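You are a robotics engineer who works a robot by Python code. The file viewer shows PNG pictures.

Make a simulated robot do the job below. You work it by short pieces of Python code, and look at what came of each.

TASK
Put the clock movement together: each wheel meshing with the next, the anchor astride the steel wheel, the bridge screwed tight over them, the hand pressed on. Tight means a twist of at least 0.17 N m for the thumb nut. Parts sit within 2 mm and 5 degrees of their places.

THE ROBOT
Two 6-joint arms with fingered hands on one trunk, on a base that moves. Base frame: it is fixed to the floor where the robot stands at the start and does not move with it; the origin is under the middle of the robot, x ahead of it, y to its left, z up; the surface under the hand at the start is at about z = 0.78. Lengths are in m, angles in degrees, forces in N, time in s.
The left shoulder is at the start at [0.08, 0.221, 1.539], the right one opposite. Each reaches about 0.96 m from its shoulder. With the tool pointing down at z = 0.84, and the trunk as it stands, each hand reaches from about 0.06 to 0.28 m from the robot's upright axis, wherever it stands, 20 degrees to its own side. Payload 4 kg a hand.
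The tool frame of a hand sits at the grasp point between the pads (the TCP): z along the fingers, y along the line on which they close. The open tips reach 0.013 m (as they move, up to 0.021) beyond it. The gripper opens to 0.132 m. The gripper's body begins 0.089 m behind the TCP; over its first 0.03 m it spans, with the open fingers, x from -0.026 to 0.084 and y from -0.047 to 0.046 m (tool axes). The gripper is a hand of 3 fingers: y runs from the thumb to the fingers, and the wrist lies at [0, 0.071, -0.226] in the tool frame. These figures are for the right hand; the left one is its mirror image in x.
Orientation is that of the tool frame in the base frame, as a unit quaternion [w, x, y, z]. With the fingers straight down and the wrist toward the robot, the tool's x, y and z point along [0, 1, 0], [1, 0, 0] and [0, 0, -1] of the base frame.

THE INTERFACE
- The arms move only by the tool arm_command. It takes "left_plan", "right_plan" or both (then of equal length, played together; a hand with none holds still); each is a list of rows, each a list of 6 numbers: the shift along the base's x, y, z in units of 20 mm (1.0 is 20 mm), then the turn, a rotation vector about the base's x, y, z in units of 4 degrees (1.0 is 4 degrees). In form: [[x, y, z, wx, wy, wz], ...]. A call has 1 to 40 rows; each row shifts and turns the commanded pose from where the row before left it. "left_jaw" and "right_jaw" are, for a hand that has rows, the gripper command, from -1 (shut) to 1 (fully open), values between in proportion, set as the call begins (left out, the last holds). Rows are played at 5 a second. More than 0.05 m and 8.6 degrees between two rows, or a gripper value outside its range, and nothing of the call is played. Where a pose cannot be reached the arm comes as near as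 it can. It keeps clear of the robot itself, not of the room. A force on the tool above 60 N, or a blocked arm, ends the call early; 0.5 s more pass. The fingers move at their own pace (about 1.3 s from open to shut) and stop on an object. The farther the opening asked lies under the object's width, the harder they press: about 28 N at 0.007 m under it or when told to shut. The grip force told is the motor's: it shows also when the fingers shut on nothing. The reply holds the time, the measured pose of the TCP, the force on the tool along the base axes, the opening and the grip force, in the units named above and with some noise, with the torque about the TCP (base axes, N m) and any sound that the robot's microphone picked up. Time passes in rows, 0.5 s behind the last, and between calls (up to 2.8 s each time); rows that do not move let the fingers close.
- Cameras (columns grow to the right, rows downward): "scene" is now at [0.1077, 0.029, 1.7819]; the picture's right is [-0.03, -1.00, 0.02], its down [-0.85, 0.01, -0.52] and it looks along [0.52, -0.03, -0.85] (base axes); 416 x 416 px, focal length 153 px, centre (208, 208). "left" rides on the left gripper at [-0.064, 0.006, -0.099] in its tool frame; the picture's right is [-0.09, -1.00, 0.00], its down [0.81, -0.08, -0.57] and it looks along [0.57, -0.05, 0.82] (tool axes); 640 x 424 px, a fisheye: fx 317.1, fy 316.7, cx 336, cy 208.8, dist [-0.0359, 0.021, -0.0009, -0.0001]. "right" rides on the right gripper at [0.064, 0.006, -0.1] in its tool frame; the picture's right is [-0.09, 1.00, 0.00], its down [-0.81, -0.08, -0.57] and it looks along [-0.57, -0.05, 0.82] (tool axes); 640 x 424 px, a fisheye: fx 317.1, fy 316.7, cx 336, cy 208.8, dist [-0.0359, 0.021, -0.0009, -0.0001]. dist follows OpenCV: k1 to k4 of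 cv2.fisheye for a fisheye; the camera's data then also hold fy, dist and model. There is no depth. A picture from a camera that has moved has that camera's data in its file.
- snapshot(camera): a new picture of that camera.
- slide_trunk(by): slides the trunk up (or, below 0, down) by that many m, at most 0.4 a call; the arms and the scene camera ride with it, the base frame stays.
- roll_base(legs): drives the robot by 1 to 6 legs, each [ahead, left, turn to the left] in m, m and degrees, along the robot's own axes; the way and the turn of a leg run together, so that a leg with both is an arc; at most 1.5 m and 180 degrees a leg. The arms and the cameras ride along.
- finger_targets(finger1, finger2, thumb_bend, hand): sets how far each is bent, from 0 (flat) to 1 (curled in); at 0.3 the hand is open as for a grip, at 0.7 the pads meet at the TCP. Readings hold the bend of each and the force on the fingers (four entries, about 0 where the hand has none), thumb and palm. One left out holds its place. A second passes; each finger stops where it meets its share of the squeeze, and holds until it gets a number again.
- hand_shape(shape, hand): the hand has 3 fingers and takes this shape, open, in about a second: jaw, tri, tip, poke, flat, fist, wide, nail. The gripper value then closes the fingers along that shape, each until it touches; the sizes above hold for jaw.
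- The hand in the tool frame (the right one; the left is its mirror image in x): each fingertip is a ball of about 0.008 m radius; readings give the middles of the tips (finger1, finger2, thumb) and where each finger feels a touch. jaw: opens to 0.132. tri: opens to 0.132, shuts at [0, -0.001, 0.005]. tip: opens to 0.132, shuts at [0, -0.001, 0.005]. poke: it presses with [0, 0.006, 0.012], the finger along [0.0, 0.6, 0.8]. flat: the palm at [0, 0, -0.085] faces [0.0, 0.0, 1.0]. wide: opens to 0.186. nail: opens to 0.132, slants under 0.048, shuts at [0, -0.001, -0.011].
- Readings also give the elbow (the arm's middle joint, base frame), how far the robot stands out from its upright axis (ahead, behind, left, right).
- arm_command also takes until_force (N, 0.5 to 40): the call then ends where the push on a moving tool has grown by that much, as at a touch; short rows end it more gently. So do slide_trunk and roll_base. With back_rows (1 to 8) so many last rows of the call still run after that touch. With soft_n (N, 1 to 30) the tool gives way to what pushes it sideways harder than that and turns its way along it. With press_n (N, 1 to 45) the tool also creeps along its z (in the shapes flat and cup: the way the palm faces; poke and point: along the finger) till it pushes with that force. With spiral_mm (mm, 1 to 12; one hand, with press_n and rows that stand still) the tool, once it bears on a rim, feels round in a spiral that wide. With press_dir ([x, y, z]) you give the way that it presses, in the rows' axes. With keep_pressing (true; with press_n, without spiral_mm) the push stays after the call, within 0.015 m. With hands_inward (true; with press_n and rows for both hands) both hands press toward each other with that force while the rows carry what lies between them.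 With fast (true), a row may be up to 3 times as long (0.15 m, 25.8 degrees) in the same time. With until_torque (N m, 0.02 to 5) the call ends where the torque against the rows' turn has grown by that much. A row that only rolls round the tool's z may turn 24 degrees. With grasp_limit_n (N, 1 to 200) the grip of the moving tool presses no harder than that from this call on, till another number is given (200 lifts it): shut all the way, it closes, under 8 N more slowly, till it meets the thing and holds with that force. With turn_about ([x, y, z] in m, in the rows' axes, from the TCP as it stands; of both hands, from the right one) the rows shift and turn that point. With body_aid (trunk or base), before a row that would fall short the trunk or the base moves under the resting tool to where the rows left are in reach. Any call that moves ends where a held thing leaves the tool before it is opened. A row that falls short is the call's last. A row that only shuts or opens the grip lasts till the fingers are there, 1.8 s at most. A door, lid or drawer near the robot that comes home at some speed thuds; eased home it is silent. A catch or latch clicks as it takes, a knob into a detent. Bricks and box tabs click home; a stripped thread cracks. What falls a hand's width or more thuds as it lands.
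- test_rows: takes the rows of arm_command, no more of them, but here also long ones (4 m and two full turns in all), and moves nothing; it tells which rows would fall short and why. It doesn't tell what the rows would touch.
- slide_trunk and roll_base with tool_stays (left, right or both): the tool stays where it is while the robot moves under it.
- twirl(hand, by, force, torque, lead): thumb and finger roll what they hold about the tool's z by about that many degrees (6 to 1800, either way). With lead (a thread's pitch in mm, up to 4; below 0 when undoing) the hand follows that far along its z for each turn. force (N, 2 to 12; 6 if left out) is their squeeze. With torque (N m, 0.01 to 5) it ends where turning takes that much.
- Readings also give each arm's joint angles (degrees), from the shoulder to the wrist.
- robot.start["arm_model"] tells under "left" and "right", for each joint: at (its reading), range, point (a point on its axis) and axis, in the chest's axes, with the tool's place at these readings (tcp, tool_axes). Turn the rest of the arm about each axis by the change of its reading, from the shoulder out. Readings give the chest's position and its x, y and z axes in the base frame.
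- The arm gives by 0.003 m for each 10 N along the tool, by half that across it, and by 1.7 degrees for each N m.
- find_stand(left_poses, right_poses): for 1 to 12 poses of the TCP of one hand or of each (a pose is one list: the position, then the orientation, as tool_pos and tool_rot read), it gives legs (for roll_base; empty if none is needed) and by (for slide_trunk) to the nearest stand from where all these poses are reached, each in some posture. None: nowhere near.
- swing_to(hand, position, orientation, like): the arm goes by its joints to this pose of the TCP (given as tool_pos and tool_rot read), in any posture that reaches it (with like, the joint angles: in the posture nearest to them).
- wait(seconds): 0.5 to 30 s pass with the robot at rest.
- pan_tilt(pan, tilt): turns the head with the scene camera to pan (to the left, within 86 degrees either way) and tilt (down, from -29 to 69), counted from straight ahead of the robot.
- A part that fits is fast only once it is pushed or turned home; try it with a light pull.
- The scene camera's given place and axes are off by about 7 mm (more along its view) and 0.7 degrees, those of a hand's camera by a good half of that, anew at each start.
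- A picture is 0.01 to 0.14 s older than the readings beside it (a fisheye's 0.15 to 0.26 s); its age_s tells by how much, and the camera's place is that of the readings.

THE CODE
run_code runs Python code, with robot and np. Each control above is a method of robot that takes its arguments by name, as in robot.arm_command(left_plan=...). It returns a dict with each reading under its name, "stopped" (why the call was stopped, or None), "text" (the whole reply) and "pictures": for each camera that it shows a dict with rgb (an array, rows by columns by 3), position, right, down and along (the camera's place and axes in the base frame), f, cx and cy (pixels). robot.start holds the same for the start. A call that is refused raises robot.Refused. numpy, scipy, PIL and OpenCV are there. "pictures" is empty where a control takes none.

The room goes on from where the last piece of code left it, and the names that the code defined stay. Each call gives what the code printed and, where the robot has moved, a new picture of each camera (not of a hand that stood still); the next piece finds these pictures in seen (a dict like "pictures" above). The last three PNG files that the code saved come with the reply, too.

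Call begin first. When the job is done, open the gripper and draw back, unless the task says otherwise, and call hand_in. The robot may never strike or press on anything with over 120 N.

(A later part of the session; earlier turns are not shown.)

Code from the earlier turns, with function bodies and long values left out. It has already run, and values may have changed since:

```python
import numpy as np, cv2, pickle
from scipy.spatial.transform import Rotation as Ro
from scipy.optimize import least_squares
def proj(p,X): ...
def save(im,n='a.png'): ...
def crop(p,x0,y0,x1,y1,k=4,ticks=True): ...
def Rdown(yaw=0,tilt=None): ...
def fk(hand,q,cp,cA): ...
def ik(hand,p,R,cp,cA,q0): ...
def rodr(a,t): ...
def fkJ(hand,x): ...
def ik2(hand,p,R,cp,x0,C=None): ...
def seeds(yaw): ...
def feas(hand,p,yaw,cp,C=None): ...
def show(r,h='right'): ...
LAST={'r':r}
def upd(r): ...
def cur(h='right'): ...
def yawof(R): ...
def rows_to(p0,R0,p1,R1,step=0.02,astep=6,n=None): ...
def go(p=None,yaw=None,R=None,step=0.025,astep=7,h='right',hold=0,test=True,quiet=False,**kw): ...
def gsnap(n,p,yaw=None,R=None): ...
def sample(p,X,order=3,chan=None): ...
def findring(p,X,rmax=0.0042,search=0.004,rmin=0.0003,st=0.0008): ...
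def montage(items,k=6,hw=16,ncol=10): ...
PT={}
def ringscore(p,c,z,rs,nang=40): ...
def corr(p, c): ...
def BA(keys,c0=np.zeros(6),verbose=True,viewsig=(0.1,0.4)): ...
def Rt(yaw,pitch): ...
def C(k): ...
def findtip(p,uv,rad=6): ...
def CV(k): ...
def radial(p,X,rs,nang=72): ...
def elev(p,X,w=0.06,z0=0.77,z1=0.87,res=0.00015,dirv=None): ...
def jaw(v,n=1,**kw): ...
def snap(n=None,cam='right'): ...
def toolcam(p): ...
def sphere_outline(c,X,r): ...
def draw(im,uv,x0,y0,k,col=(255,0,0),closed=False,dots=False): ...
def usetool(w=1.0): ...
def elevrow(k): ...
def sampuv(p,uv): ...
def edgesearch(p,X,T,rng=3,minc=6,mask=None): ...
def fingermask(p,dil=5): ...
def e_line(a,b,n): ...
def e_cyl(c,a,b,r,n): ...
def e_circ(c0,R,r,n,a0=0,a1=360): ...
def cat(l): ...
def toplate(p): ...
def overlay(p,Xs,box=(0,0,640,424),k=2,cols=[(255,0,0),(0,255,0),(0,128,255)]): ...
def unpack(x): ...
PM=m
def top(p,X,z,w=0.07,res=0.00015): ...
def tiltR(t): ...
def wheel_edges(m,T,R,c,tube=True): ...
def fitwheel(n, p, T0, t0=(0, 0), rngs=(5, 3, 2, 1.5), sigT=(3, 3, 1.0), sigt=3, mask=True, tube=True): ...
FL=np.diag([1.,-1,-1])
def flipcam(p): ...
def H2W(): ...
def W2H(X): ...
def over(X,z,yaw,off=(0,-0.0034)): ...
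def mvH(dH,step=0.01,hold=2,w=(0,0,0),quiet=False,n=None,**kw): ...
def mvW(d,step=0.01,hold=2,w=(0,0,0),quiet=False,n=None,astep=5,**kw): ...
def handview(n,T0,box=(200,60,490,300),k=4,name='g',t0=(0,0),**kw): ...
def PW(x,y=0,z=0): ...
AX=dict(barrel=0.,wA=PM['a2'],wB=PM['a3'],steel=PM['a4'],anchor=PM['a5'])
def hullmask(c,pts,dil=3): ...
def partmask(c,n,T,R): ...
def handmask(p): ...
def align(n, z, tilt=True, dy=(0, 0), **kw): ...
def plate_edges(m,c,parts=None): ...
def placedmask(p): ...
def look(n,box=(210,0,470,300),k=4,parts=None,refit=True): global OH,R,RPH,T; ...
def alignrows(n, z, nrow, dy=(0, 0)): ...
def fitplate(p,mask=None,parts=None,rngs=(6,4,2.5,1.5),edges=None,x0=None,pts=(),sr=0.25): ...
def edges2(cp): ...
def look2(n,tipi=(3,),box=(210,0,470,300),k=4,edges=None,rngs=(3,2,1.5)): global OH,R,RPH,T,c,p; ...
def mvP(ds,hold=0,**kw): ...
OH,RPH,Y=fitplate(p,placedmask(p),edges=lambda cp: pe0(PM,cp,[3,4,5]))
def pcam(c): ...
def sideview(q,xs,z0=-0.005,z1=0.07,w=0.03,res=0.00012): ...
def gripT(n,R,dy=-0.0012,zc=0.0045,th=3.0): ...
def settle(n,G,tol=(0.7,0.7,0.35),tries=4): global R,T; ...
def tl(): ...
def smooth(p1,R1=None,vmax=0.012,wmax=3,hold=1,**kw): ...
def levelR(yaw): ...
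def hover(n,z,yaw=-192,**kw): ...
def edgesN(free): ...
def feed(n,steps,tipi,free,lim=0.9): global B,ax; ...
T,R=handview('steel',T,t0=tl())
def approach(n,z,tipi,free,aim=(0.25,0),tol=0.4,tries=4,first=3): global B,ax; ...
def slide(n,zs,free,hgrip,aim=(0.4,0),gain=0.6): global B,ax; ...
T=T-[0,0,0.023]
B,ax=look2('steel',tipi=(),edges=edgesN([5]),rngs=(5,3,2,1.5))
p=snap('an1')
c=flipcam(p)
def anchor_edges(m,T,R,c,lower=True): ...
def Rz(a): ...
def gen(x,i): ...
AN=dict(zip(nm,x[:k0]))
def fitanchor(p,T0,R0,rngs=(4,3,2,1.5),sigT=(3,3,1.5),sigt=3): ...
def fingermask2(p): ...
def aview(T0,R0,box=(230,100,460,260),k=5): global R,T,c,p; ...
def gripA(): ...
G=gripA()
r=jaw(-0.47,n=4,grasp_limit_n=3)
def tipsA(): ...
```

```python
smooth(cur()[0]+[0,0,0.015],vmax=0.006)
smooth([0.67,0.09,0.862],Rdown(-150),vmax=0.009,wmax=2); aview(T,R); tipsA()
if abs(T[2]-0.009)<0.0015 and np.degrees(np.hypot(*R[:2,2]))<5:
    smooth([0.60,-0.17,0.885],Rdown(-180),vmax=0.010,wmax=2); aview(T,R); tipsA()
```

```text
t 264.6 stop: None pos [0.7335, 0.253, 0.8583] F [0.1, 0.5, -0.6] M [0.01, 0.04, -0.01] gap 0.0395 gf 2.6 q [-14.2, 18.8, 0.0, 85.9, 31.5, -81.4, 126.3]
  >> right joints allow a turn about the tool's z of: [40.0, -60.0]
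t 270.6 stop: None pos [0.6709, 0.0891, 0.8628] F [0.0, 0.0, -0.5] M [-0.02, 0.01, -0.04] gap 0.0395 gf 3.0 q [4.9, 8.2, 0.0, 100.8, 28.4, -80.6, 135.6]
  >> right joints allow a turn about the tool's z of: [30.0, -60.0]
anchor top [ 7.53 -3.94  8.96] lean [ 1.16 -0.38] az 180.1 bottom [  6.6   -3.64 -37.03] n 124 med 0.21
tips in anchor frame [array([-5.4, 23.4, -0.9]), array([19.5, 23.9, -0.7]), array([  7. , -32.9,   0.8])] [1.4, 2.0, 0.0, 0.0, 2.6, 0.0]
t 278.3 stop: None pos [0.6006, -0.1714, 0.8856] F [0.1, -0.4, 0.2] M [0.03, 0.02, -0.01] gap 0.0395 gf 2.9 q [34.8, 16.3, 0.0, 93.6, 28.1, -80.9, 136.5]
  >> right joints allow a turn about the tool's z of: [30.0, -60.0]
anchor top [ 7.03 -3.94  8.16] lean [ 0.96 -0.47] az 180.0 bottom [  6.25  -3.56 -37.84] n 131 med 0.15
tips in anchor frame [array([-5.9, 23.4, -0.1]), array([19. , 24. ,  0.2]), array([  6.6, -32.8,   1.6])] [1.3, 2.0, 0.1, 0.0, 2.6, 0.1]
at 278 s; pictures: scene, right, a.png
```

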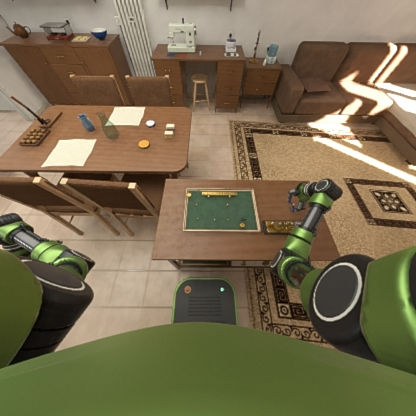

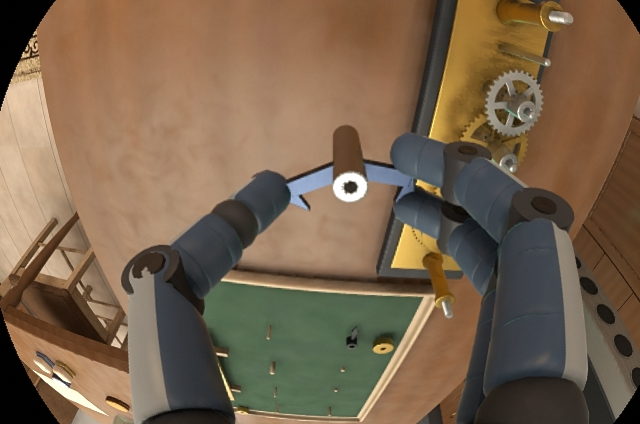

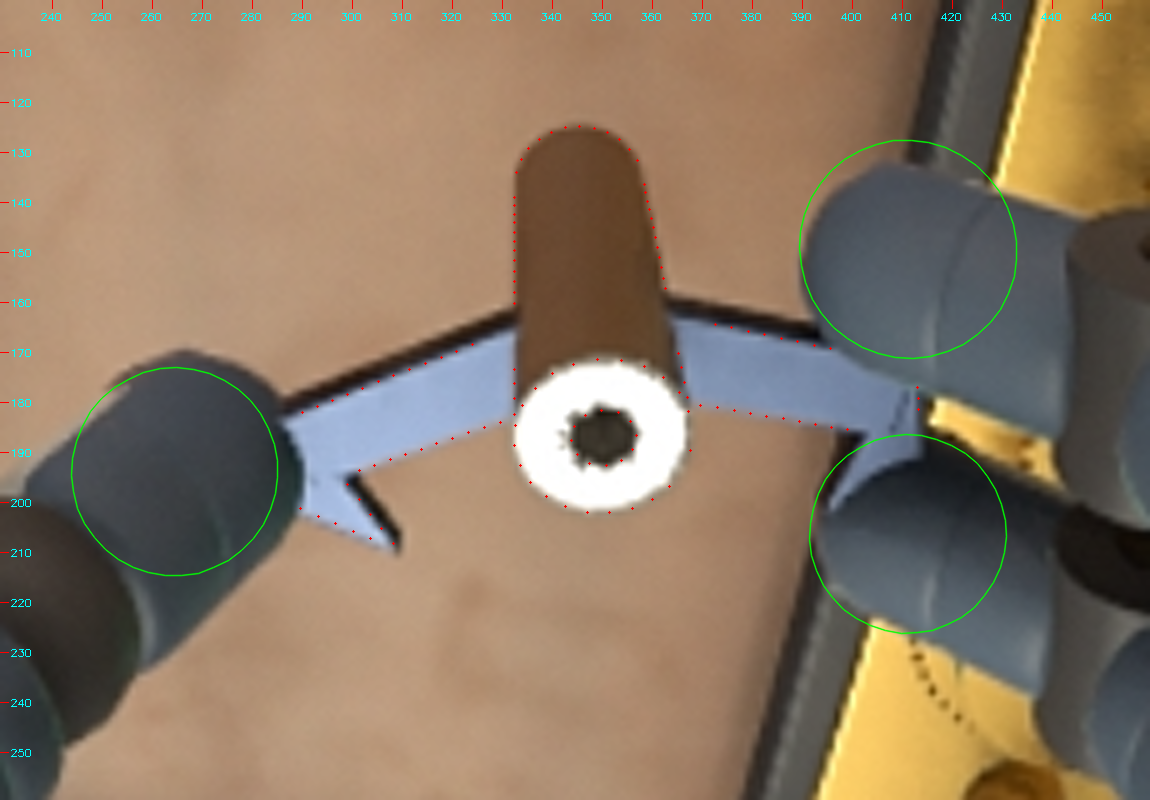

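```python
def lookA(box=(230,0,460,260),k=4.5,free=(5,)):
    global T,R,OH,RPH,p,c,B,ax,azA
    p=snap('g'); T0=T.copy(); T0[2]=0.0088+0.5*(T[2]-0.0088)
    T,R,X,c=fitanchor(p,T0,R,rngs=(3,2,1.5),sigT=(2,2,0.15))
    mk=hullmask(c,np.vstack([e_circ(T-R[:,2]*z/1000,R,0.0062,12)[0] for z in (0,46)]))|hullmask(c,X)
    OH,RPH,Y=fitplate(p,mk,edges=edgesN(list(free)),rngs=(4,3,2,1.5))
    B=RPH.T@(T-R[:,2]*0.046-OH)*1000; ax=RPH.T@R[:,2]; a=RPH.T@R[:,0]; azA=np.degrees(np.arctan2(-a[1],-a[0]))
    print('bottom in plate frame',(B-[AX['anchor'],0,0]).round(2),'lean deg',np.degrees(ax[:2]).round(2),'turn',round(azA,1))
    save(overlay(c,[X,Y],box,k))
smooth(cur()[0]+[0,0,0.025],vmax=0.007)
hover('anchor',74,yaw=-192.2,vmax=0.008,wmax=2)
lookA()
```

```text
t 279.7 stop: None pos [0.6003, -0.172, 0.9106] F [0.2, 0.3, -0.3] M [-0.01, 0.01, 0.02] gap 0.0395 gf 2.5 q [34.8, 17.3, 0.0, 96.6, 27.9, -84.4, 138.3]
  >> right joints allow a turn about the tool's z of: [30.0, -60.0]
t 283.5 stop: None pos [0.5004, -0.209, 0.9097] F [0.7, 0.0, -0.1] M [0.01, 0.01, 0.01] gap 0.0395 gf 3.3 q [46.1, 11.0, 0.0, 105.1, 27.1, -86.0, 139.5]
  >> right joints allow a turn about the tool's z of: [30.0, -50.0]
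anchor top [ 6.85 -3.95  7.67] lean [ 0.97 -0.52] az 180.1 bottom [  6.08  -3.53 -38.32] n 135 med 0.24
plate d [ 0.    0.08 -0.12 -0.45 -0.95 -0.34] sd [0.1  0.1  0.04 0.16 0.18 0.33] n 241 med 0.18 []
bottom in plate frame [ 0.12  1.2  74.8 ] lean deg [ 0.37 -0.24] turn 0.2
at 284 s; pictures: scene, right, a.png
```

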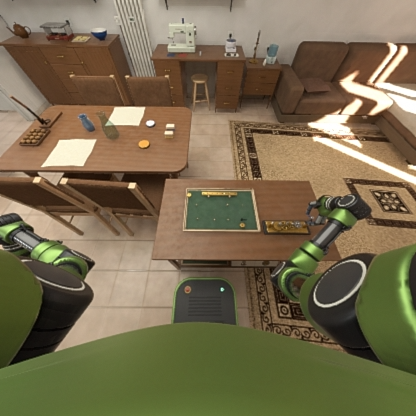

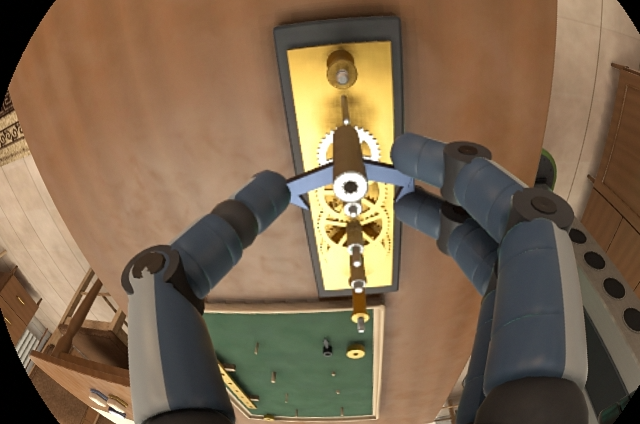

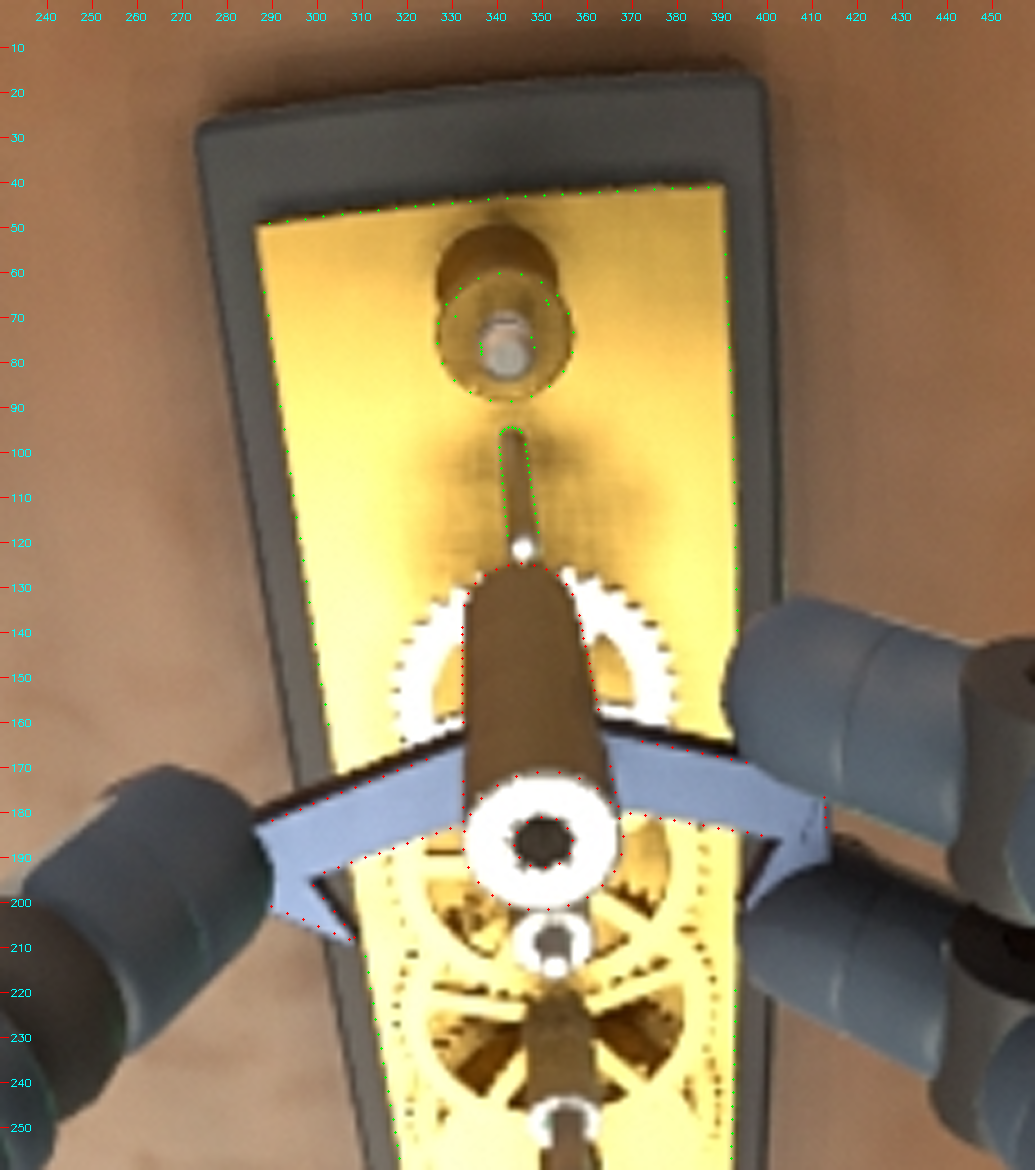

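```python
def rob(e,sc=1.5): return np.sign(e)*sc*np.sqrt(np.log1p((e/sc)**2))
def fitanchor(p,T0,R0,rngs=(4,3,2,1.5),sigT=(3,3,1.5),sigt=3):
    c=flipcam(p); x=np.zeros(6); mk=fingermask2(p)
    def pose(x): return T0+x[:3]/1000,Ro.from_rotvec(np.radians(x[3:])).as_matrix()@R0
    gen=lambda x: anchor_edges(AN,*pose(x),c['position'])
    for rng in rngs:
        E=edgesearch(c,*gen(x),rng=rng,mask=mk)
        f=lambda x: np.r_[rob(((proj(c,gen(x)[0])-E[0])*E[1]).sum(1)*E[2]/0.6),x[:3]/sigT,x[3:]/sigt]
        r=least_squares(f,x,max_nfev=20); x=r.x
    T,R=pose(x); B=T-R[:,2]*0.046
    print('anchor top',(T*1000).round(2),'lean',np.degrees(R[:2,2]).round(2),'az',round(np.degrees(np.arctan2(R[1,0],R[0,0]))%360,1),'bottom',(B*1000).round(2),'n',E[2].sum(),'med',round(np.median(np.abs(r.fun[:-6][E[2]]))*0.6,2))
    return T,R,gen(x)[0][E[2]],c
T[2]=0.0088; lookA()
aim=np.array([0.3,0])
for i in range(6):
    e=B[:2]-[AX['anchor'],0]-aim
    if np.abs(e).max()<0.35 and B[2]<56.2: break
    z=59 if i==0 else 55
    align('anchor',z,dy=aim+(0.25*e if i else 0),step=0.004,tilt=False,quiet=True); T[2]=0.0088; lookA()
```

```text
anchor top [ 7.44 -4.01  8.65] lean [ 1.26 -0.59] az 180.0 bottom [  6.43  -3.53 -37.34] n 131 med 0.21
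plate d [-0.01  0.09 -0.12 -0.45 -0.93 -0.43] sd [0.11 0.1  0.04 0.16 0.18 0.33] n 237 med 0.2 []
bottom in plate frame [ 0.47  1.2  75.88] lean deg [ 0.66 -0.33] turn 0.2
anchor top [ 7.42 -3.97  8.65] lean [ 1.21 -0.52] az 180.1 bottom [  6.45  -3.55 -37.34] n 133 med 0.26
plate d [-0.    0.01  0.08  0.21 -0.55 -0.56] sd [0.1  0.09 0.03 0.13 0.15 0.29] n 237 med 0.2 []
bottom in plate frame [ 0.41 -1.22 58.09] lean deg [ 0.68 -0.26] turn 0.3
anchor top [ 7.41 -3.95  8.69] lean [ 1.15 -0.48] az 180.1 bottom [  6.49  -3.56 -37.3 ] n 134 med 0.23
plate d [-0.02 -0.01  0.11  0.18 -0.44 -0.12] sd [0.1  0.09 0.03 0.12 0.14 0.29] n 237 med 0.22 []
bottom in plate frame [ 0.11 -0.6  55.29] lean deg [ 0.64 -0.23] turn 0.2
anchor top [ 7.42 -3.94  8.66] lean [ 1.22 -0.45] az 180.1 bottom [  6.43  -3.57 -37.33] n 130 med 0.2
plate d [-0.03  0.04  0.12  0.4  -0.43 -0.6 ] sd [0.1  0.09 0.03 0.12 0.14 0.29] n 231 med 0.2 []
bottom in plate frame [ 0.84  0.11 54.55] lean deg [ 0.66 -0.21] turn 0.2
anchor top [ 7.42 -3.92  8.66] lean [ 1.21 -0.4 ] az 180.1 bottom [  6.45  -3.6  -37.32] n 130 med 0.19
plate d [-0.1   0.02  0.13  0.69 -0.45 -0.14] sd [0.1  0.09 0.04 0.12 0.15 0.29] n 233 med 0.2 []
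bottom in plate frame [ 0.46  0.12 55.18] lean deg [ 0.68 -0.23] turn 0.2
at 287 s; pictures: scene, right, a.png
```

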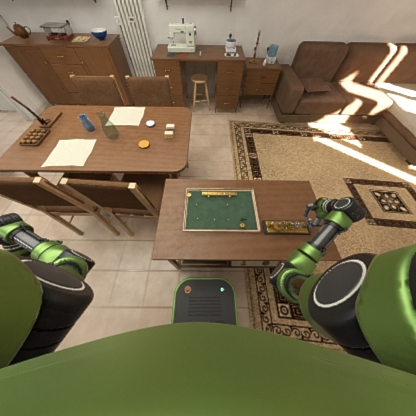

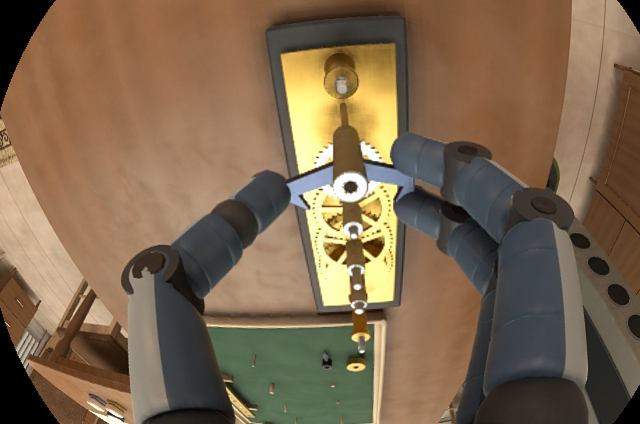

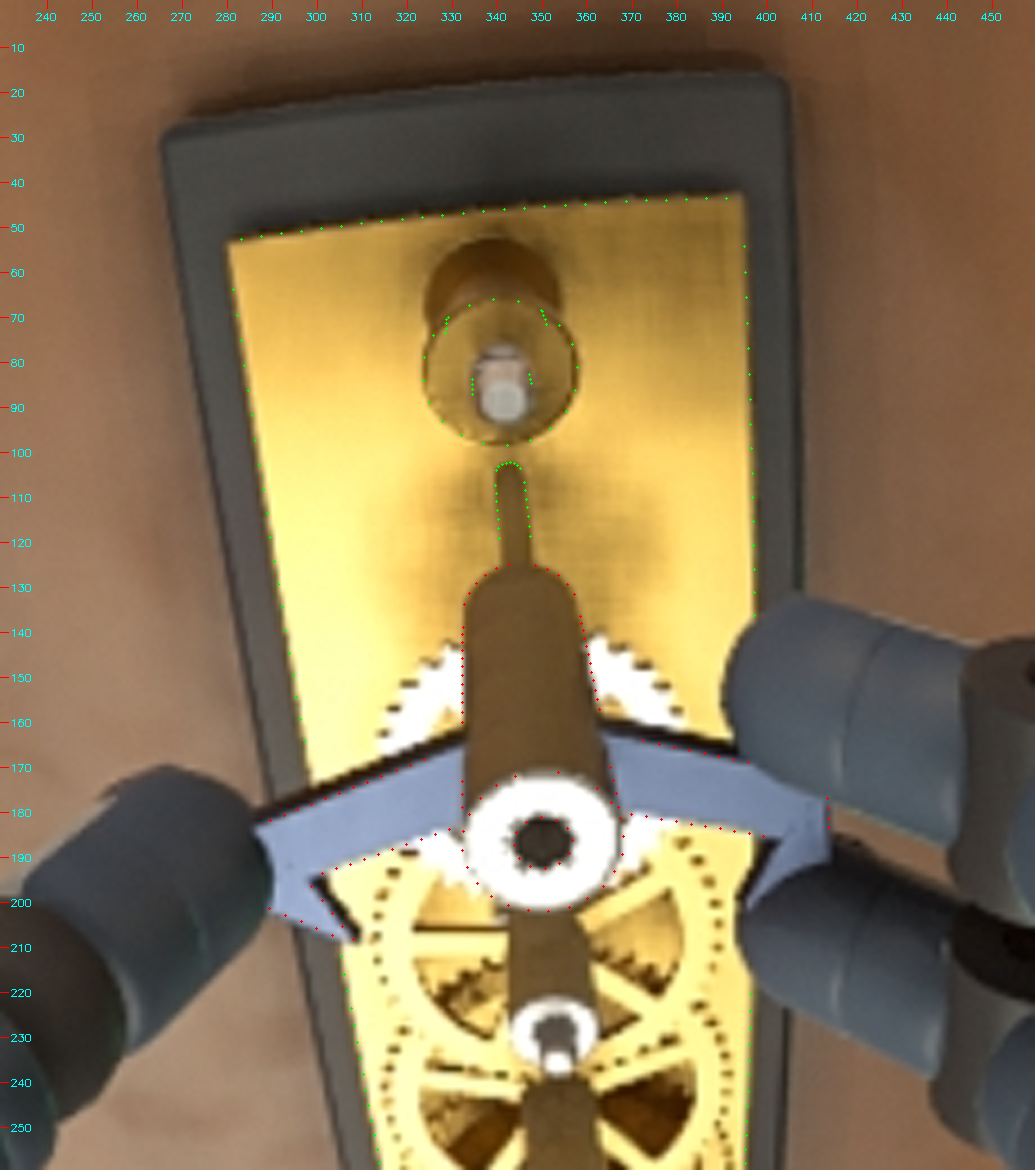

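```python
r=mvP([(0,0,-0.9)]*5,hold=1,until_force=2.5)
_=fitanchor(snap('g'),T,R); T[2]=0.0088; lookA(); tipsA()
```

```text
t 288.5 stop: None pos [0.5003, -0.2093, 0.8865] F [-0.7, -0.7, 0.2] M [0.02, 0.03, 0.02] gap 0.0395 gf 3.4 q [46.1, 9.9, 0.0, 102.4, 27.3, -82.6, 137.8]
  >> right joints allow a turn about the tool's z of: [30.0, -60.0]
[1.3, 2.0, 0.0, 0.0, 2.5, 0.1]
anchor top [ 6.95 -3.9   7.94] lean [ 0.96 -0.43] az 180.1 bottom [  6.18  -3.56 -38.06] n 135 med 0.19
anchor top [ 7.37 -3.89  8.64] lean [ 1.1  -0.38] az 180.2 bottom [  6.49  -3.58 -37.35] n 132 med 0.27
plate d [ 0.04  0.02 -0.06 -0.13  0.02  1.02] sd [0.1  0.09 0.03 0.12 0.13 0.28] n 234 med 0.2 []
bottom in plate frame [ 0.5   0.12 51.21] lean deg [ 0.56 -0.07] turn 0.3
tips in anchor frame [array([-5.5, 23.4, -0.6]), array([19.4, 23.9, -0.3]), array([  6.8, -32.8,   1.1])] [1.3, 2.0, 0.0, 0.0, 2.5, 0.1]
at 289 s; pictures: scene, right, a.png
```

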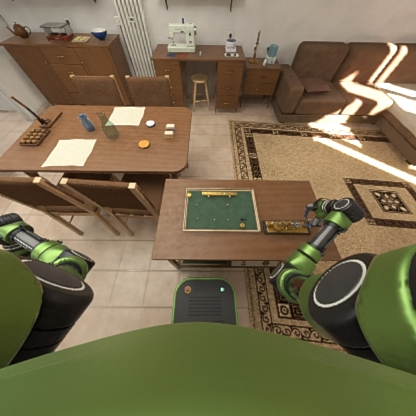

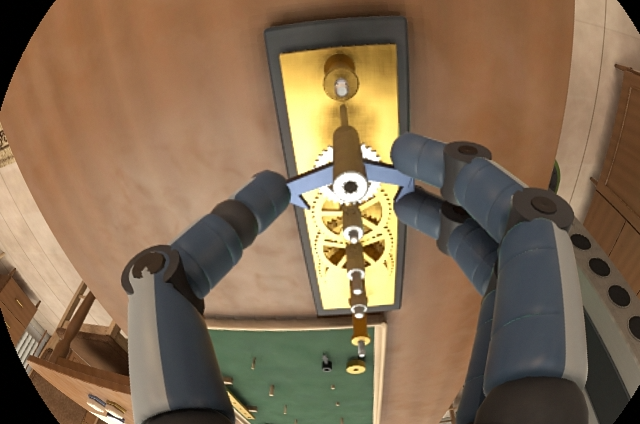

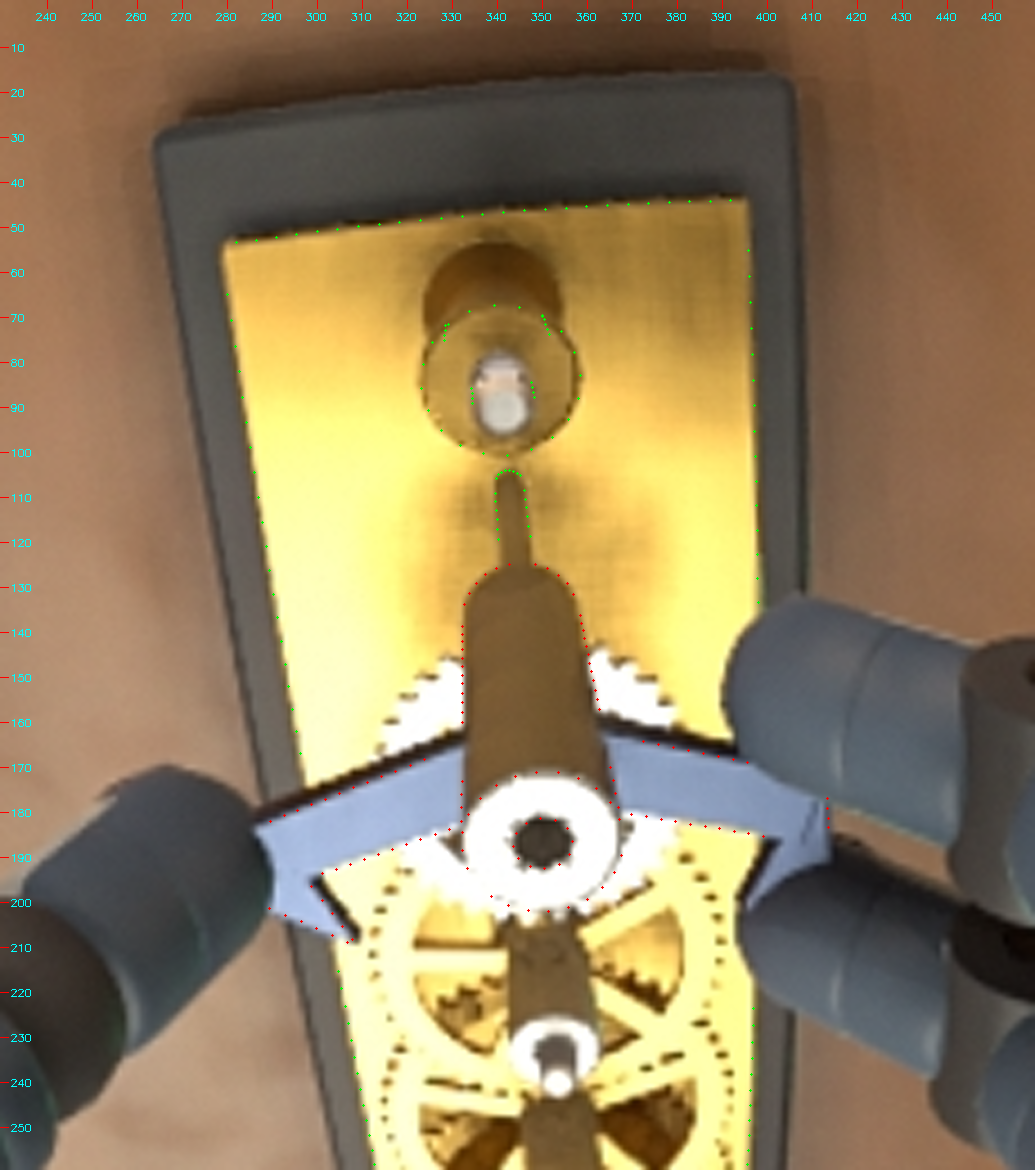

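```python
for z in (47,38,27,16,8):
    e=np.clip(B[:2]+ax[:2]*32-[AX['anchor']+0.5,0],-1.2,1.2); dz=B[2]-z; k=max(3,int(np.ceil(dz/1.5)))
    r=mvP([(-0.3*e[0],-0.3*e[1],-dz/k)]*2+[(0,0,-dz/k)]*(k-2),hold=1,until_force=2.5)
    T1=fitanchor(snap('g'),T,R)[0]; T[2]=0.0088; lookA()
    if r['stopped'] or T1[2]>0.0102 or np.degrees(np.hypot(*ax[:2]))>4: print('HALT'); break
```

```text
t 289.6 stop: None pos [0.5006, -0.2088, 0.8821] F [-0.2, -0.3, -1.2] M [-0.01, -0.02, -0.01] gap 0.0395 gf 2.9 q [46.0, 9.6, 0.0, 102.0, 27.3, -82.0, 137.5]
  >> right joints allow a turn about the tool's z of: [30.0, -60.0]
[1.3, 2.0, 0.1, 0.0, 2.7, 0.0]
anchor top [ 6.76 -3.9   7.81] lean [ 0.38 -0.42] az 180.2 bottom [  6.46  -3.56 -38.18] n 134 med 0.22
anchor top [ 7.25 -3.96  8.68] lean [ 0.59 -0.48] az 180.0 bottom [  6.78  -3.58 -37.31] n 134 med 0.21
plate d [-0.08  0.05  0.1   0.01  0.44  0.72] sd [0.1  0.08 0.03 0.11 0.12 0.27] n 235 med 0.21 []
bottom in plate frame [ 0.11 -0.03 47.15] lean deg [ 0.02 -0.28] turn 0.2
t 291.4 stop: None pos [0.4995, -0.209, 0.8727] F [1.0, 0.1, -0.9] M [0.01, -0.01, -0.01] gap 0.0395 gf 2.7 q [46.1, 9.3, 0.0, 100.7, 27.4, -80.6, 136.7]
  >> right joints allow a turn about the tool's z of: [30.0, -60.0]
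[1.4, 2.1, 0.0, 0.0, 2.7, 0.0]
anchor top [ 6.82 -3.92  7.75] lean [ 0.82 -0.49] az 180.2 bottom [  6.17  -3.52 -38.24] n 133 med 0.2
anchor top [ 7.37 -3.96  8.64] lean [ 1.07 -0.53] az 180.2 bottom [  6.51  -3.54 -37.35] n 133 med 0.2
plate d [-0.12 -0.02  0.08  0.01 -0.28  0.83] sd [0.09 0.08 0.03 0.1  0.11 0.25] n 232 med 0.2 []
bottom in plate frame [ 0.23 -0.28 37.59] lean deg [ 0.57 -0.38] turn 0.4
t 293.4 stop: None pos [0.5003, -0.2078, 0.8621] F [0.4, 1.4, -0.9] M [-0.01, 0.01, 0.0] gap 0.0395 gf 3.3 q [46.0, 9.0, 0.0, 99.4, 27.5, -79.1, 136.0]
  >> right joints allow a turn about the tool's z of: [30.0, -60.0]
[1.4, 2.1, 0.0, 0.0, 2.5, 0.0]
anchor top [ 7.09 -4.    8.03] lean [ 1.03 -0.53] az 180.1 bottom [  6.27  -3.58 -37.96] n 131 med 0.18
anchor top [ 7.52 -4.04  8.67] lean [ 1.4  -0.56] az 180.1 bottom [  6.4   -3.58 -37.32] n 131 med 0.19
plate d [-0.04  0.12  0.09 -0.99 -0.15  0.29] sd [0.09 0.08 0.03 0.09 0.09 0.24] n 224 med 0.21 []
bottom in plate frame [-0.15  0.03 27.6 ] lean deg [ 0.76 -0.33] turn 0.2
t 295.5 stop: None pos [0.4998, -0.2082, 0.8494] F [0.8, -0.6, 0.9] M [0.0, -0.03, 0.02] gap 0.0395 gf 2.9 q [46.0, 8.6, 0.0, 98.0, 27.7, -77.6, 135.1]
  >> right joints allow a turn about the tool's z of: [30.0, -60.0]
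[1.4, 2.1, 0.0, 0.0, 2.7, 0.0]
anchor top [ 6.91 -3.91  8.2 ] lean [ 0.49 -0.42] az 180.3 bottom [  6.52  -3.58 -37.79] n 133 med 0.2
anchor top [ 7.23 -3.93  8.72] lean [ 0.68 -0.41] az 180.2 bottom [  6.68  -3.6  -37.27] n 131 med 0.19
plate d [-0.15  0.19  0.12 -0.39 -0.23 -0.83] sd [0.09 0.07 0.03 0.08 0.07 0.23] n 221 med 0.22 []
bottom in plate frame [ 0.07 -0.24 16.05] lean deg [-0.03 -0.29] turn 0.4
t 297.2 stop: None pos [0.4998, -0.2097, 0.8419] F [1.4, 0.0, -0.4] M [-0.01, -0.02, 0.0] gap 0.0399 gf 3.4 q [46.1, 8.5, 0.0, 96.8, 27.9, -76.4, 134.5]
  >> right joints allow a turn about the tool's z of: [30.0, -70.0]
[1.4, 2.2, 0.0, 0.1, 2.7, 0.0]
anchor top [ 6.94 -4.    8.58] lean [ 0.01 -0.46] az 180.4 bottom [  6.93  -3.63 -37.42] n 129 med 0.23
anchor top [ 7.03 -4.06  8.79] lean [ 0.01 -0.55] az 180.3 bottom [  7.02  -3.61 -37.21] n 128 med 0.23
plate d [-0.14  0.08  0.07  0.86 -0.3  -0.27] sd [0.08 0.07 0.03 0.07 0.06 0.22] n 213 med 0.21 []
bottom in plate frame [0.56 0.13 8.03] lean deg [-0.58 -0.42] turn 0.5
at 297 s; pictures: scene, right, a.png
```

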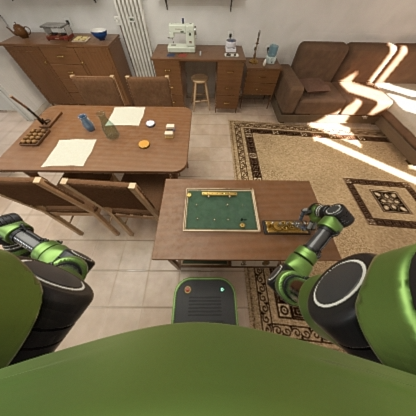

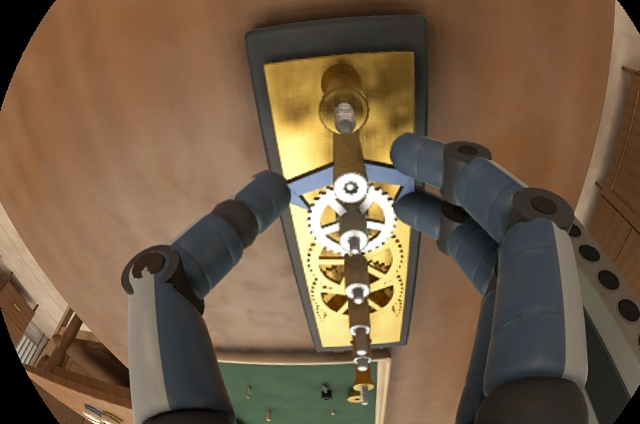

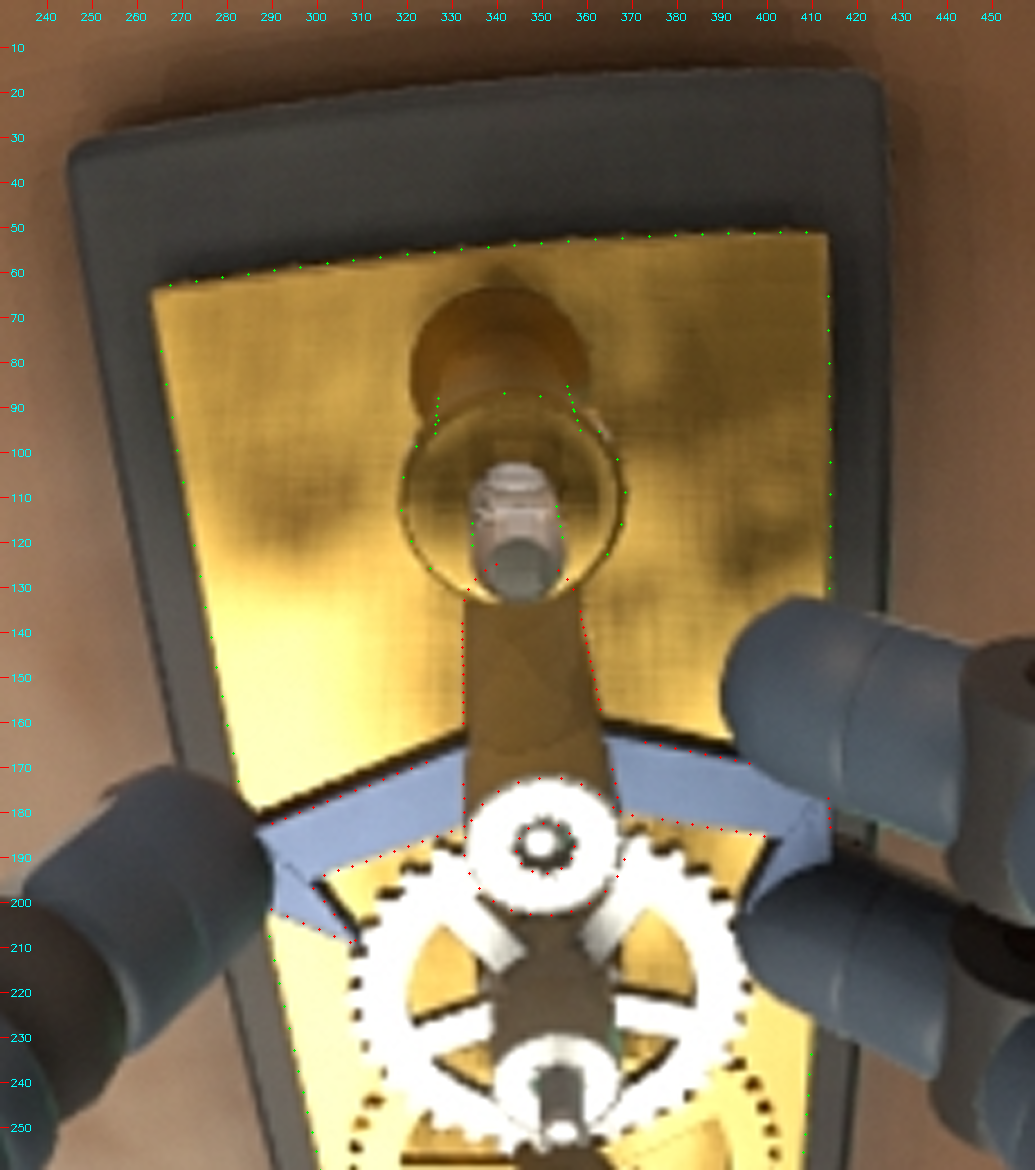

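```python
r=jaw(-0.28,n=3); show(r)
r=jaw(-0.05,n=2)
mvW([0,0,0.02],step=0.007)
p=snap('g'); c=flipcam(p)
OH,RPH,Y=fitplate(p,placedmask(p),edges=edgesN([]),rngs=(4,3,2,1.5))
q=pcam(c)
best=None
for a in (-12,-6,0,6,12):
    T,R,X,c=fitanchor(p,OH+RPH@np.array([AX['anchor'],0,46])/1000,RPH@Rz(180+a),sigT=(1,1,2),sigt=np.array([1,1,5]))
    print(RPH.T@(T-OH)*1000)
save(np.hstack([top(q,np.array([0.115,0,0]),0.0338,w=0.085,res=0.00012),crop(p,250,40,427,217,4)]))
```

```text
t 298.6 stop: None pos [0.5013, -0.2088, 0.8428] F [-0.4, -0.1, 0.4] M [-0.02, 0.02, 0.01] gap 0.0476 gf 0.1 q [46.1, 8.5, 0.0, 96.8, 27.8, -76.4, 134.5]
  >> right joints allow a turn about the tool's z of: [30.0, -70.0]
t 301.0 stop: None pos [0.5013, -0.2096, 0.8624] F [-0.3, -0.5, -0.1] M [0.0, -0.01, 0.0] gap 0.0615 gf 0.2 q [46.0, 9.1, 0.0, 99.5, 27.5, -79.3, 136.1]
  >> right joints allow a turn about the tool's z of: [30.0, -60.0]
plate d [ 0.02  0.21  0.09 -0.23  0.76 -0.15] sd [0.09 0.08 0.04 0.09 0.08 0.23] n 190 med 0.2 []
anchor top [  4.31  -3.95 -22.02] lean [0.04 0.2 ] az 163.8 bottom [  4.28  -4.11 -68.02] n 98 med 0.37
[129.8397   0.1445  43.6129]
anchor top [  6.15  -4.13 -17.87] lean [ 0.65 -0.06] az 182.1 bottom [  5.63  -4.08 -63.86] n 154 med 0.2
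[131.6236  -0.0154  47.7902]
anchor top [  6.18  -4.12 -17.88] lean [ 0.8  -0.02] az 182.2 bottom [  5.54  -4.1  -63.87] n 152 med 0.2
[131.6567  -0.0019  47.779 ]
anchor top [  6.15  -4.13 -17.89] lean [ 0.73 -0.04] az 182.2 bottom [  5.57  -4.1  -63.89] n 154 med 0.2
[131.6293  -0.0107  47.7657]
anchor top [  6.25  -4.09 -17.92] lean [0.98 0.04] az 182.2 bottom [  5.46  -4.13 -63.91] n 152 med 0.2
[131.7243   0.0248  47.7418]
at 301 s; pictures: scene, right, a.png
```

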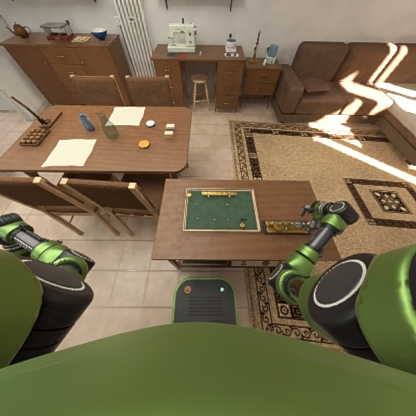

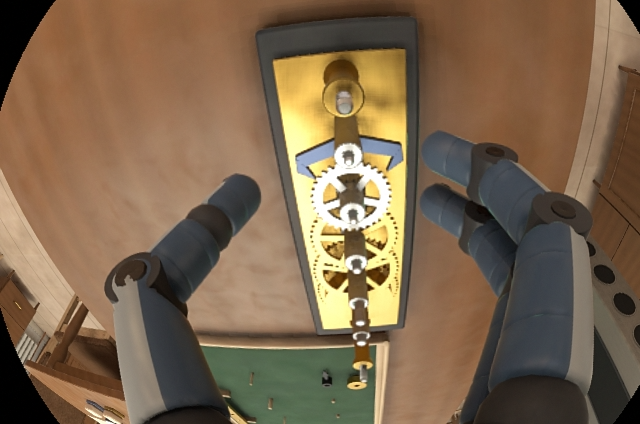

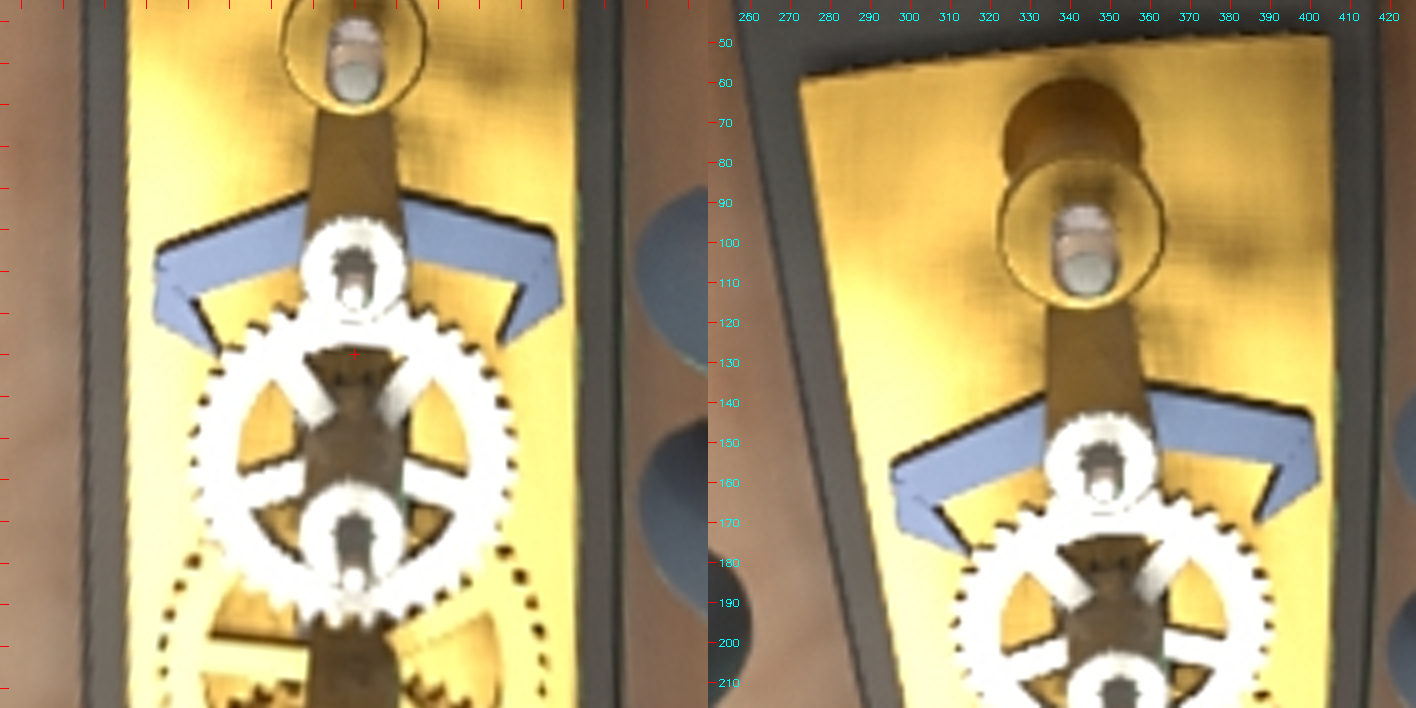

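```python
PLACED=['barrel','wA','wB','steel','anchor']
mvW([0,0,0.025],step=0.012,hold=0)
def sidecheck(pos,R_,name,xs,free=()):
    global OH,RPH,p,c,q
    go(pos,R=R_,hold=2); p=snap(name); c=flipcam(p)
    OH,RPH,Y=fitplate(p,placedmask(p),edges=edgesN(list(free)),rngs=(5,3,2,1.5)); q=pcam(c)
    return sideview(q,xs,z0=0.02,z1=0.068,w=0.024,res=0.00008)
a=sidecheck(PW(100,75,75),Rdown(-165),'s1',[PM['a2'],PM['a3'],PM['a4'],PM['a5'],PM['sR']])
b=sidecheck(PW(150,55,70),Rt(-175,15),'s2',[PM['a2'],PM['a3'],PM['a4'],PM['a5'],PM['sR']])
save(np.vstack([a,b]))
```

```text
t 302.0 stop: None pos [0.5013, -0.209, 0.8864] F [0.3, 1.2, 0.1] M [-0.02, 0.0, 0.0] gap 0.0615 gf 0.2 q [46.0, 9.9, 0.0, 102.6, 27.2, -82.8, 137.9]
  >> right joints allow a turn about the tool's z of: [30.0, -60.0]
t 303.7 stop: None pos [0.5742, -0.2002, 0.8722] F [0.9, 0.4, 0.5] M [0.0, 0.03, 0.01] gap 0.0615 gf 0.1 q [40.5, 18.7, 0.0, 87.9, 36.5, -88.5, 117.8]
  >> right joints allow a turn about the tool's z of: [50.0, -50.0]
plate d [ 0.11 -0.08  0.05  0.85  0.04 -0.32] sd [0.17 0.11 0.07 0.16 0.28 0.32] n 158 med 0.08 []
t 304.8 stop: None pos [0.5451, -0.2443, 0.8678] F [-0.2, 0.4, -0.5] M [0.0, 0.02, -0.01] gap 0.0615 gf 0.1 q [48.4, 28.6, 0.0, 70.7, 41.7, -91.6, 124.6]
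  >> right joints allow a turn about the tool's z of: [40.0, -50.0]
plate d [-0.01 -0.22  0.04 -1.68  0.82  0.26] sd [0.18 0.14 0.07 0.18 0.26 0.53] n 130 med 0.15 []
at 305 s; pictures: scene, right, a.png
```

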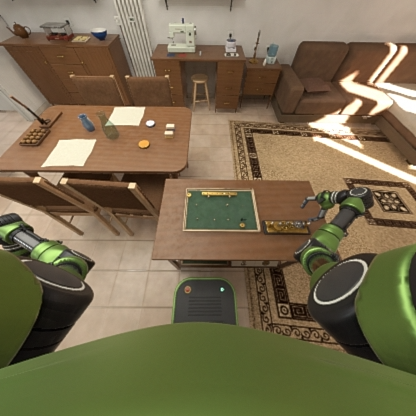

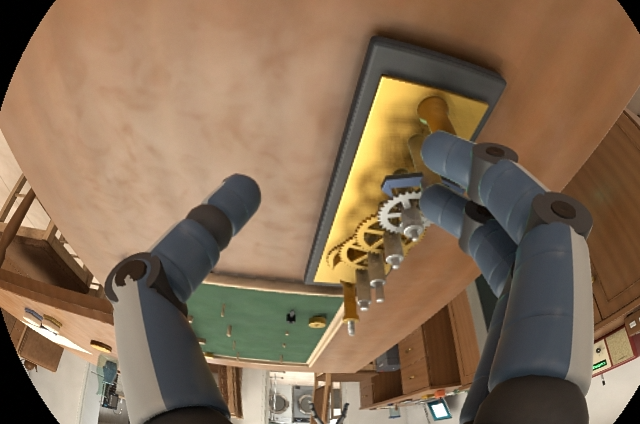

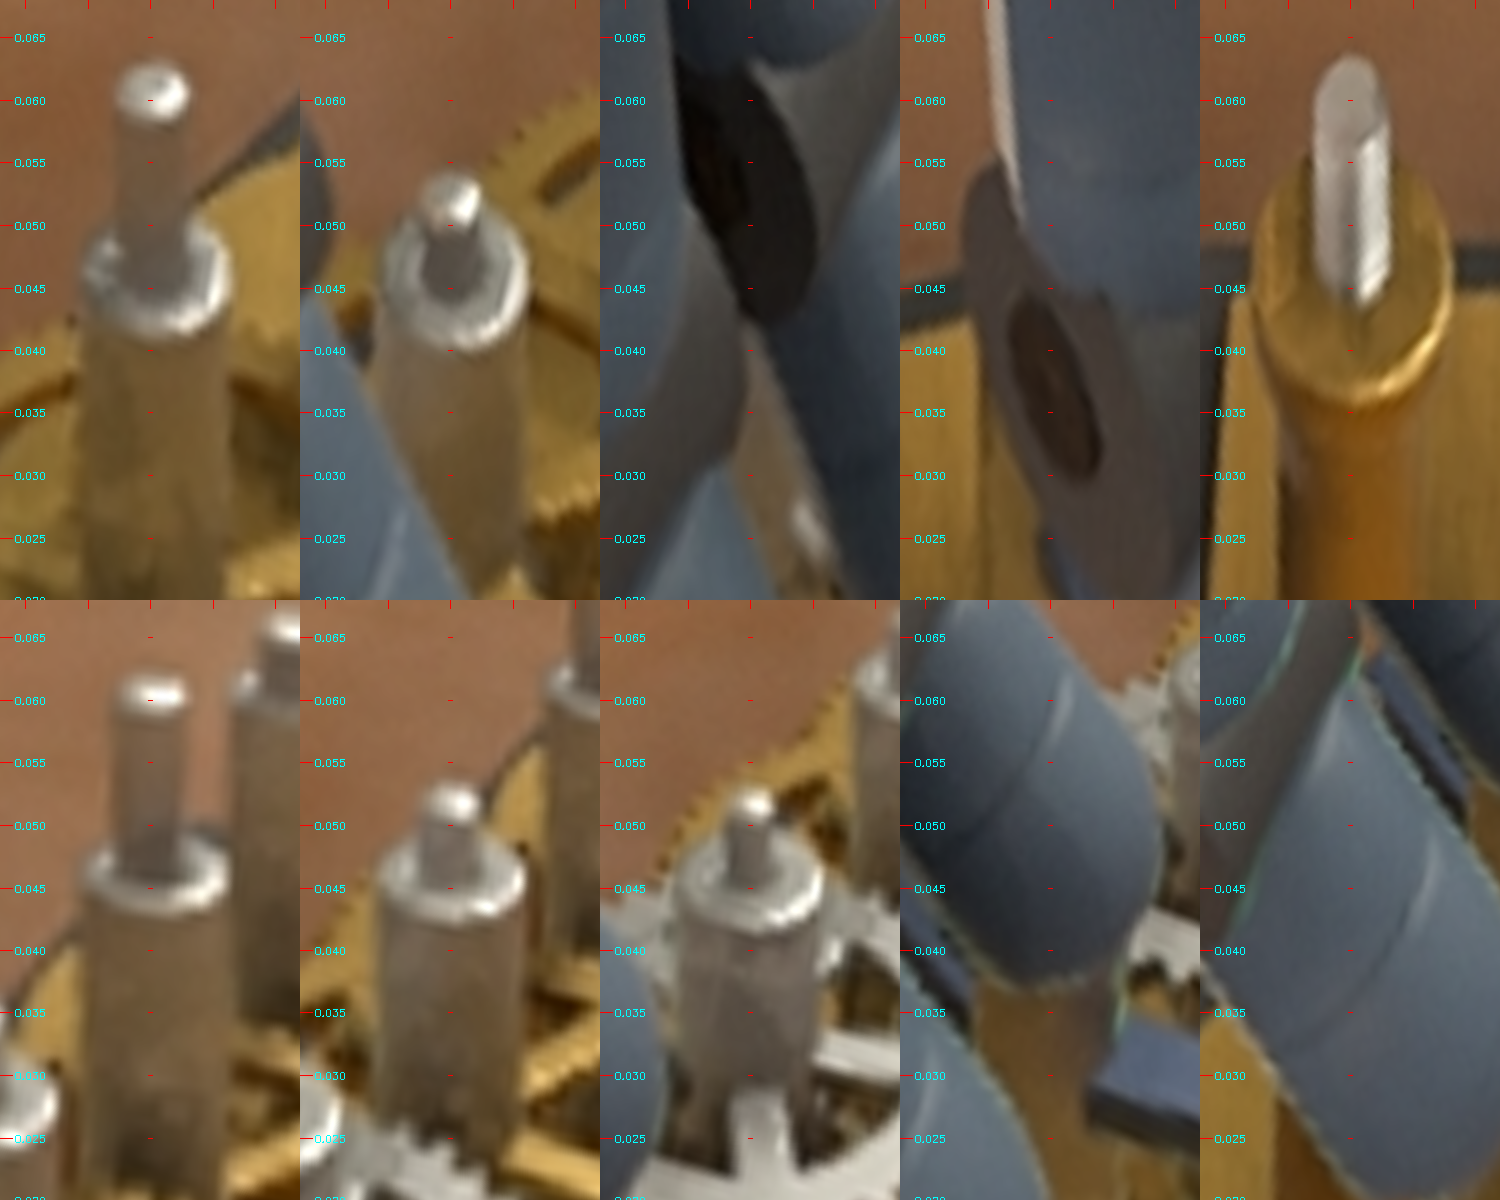

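```python
mvW([0,0,0.018],step=0.009,hold=0)
a=sidecheck(PW(165,22,82),Rt(-175,18),'s3',[PM['a3'],PM['a4'],PM['a5'],PM['sR']])
save(np.vstack([a,cv2.resize(crop(p,270,100,420,250,4),(600,600)).repeat(1,0)[:,list(range(600))*2]]))
```

```text
t 305.8 stop: None pos [0.545, -0.2457, 0.8854] F [0.1, -0.5, 0.8] M [0.02, 0.02, -0.02] gap 0.0615 gf 0.0 q [48.4, 28.9, 0.0, 73.2, 41.8, -93.6, 126.4]
  >> right joints allow a turn about the tool's z of: [40.0, -40.0]
t 306.7 stop: None pos [0.5089, -0.2512, 0.8786] F [-0.7, -0.6, -0.2] M [0.02, 0.01, 0.02] gap 0.0615 gf 0.1 q [52.4, 28.8, 0.0, 71.6, 43.6, -97.1, 124.6]
  >> right joints allow a turn about the tool's z of: [50.0, -40.0]
plate d [-0.15 -0.09  0.02 -1.09 -0.65 -0.83] sd [0.18 0.13 0.06 0.18 0.29 0.46] n 116 med 0.17 []
at 307 s; pictures: scene, right, a.png
```

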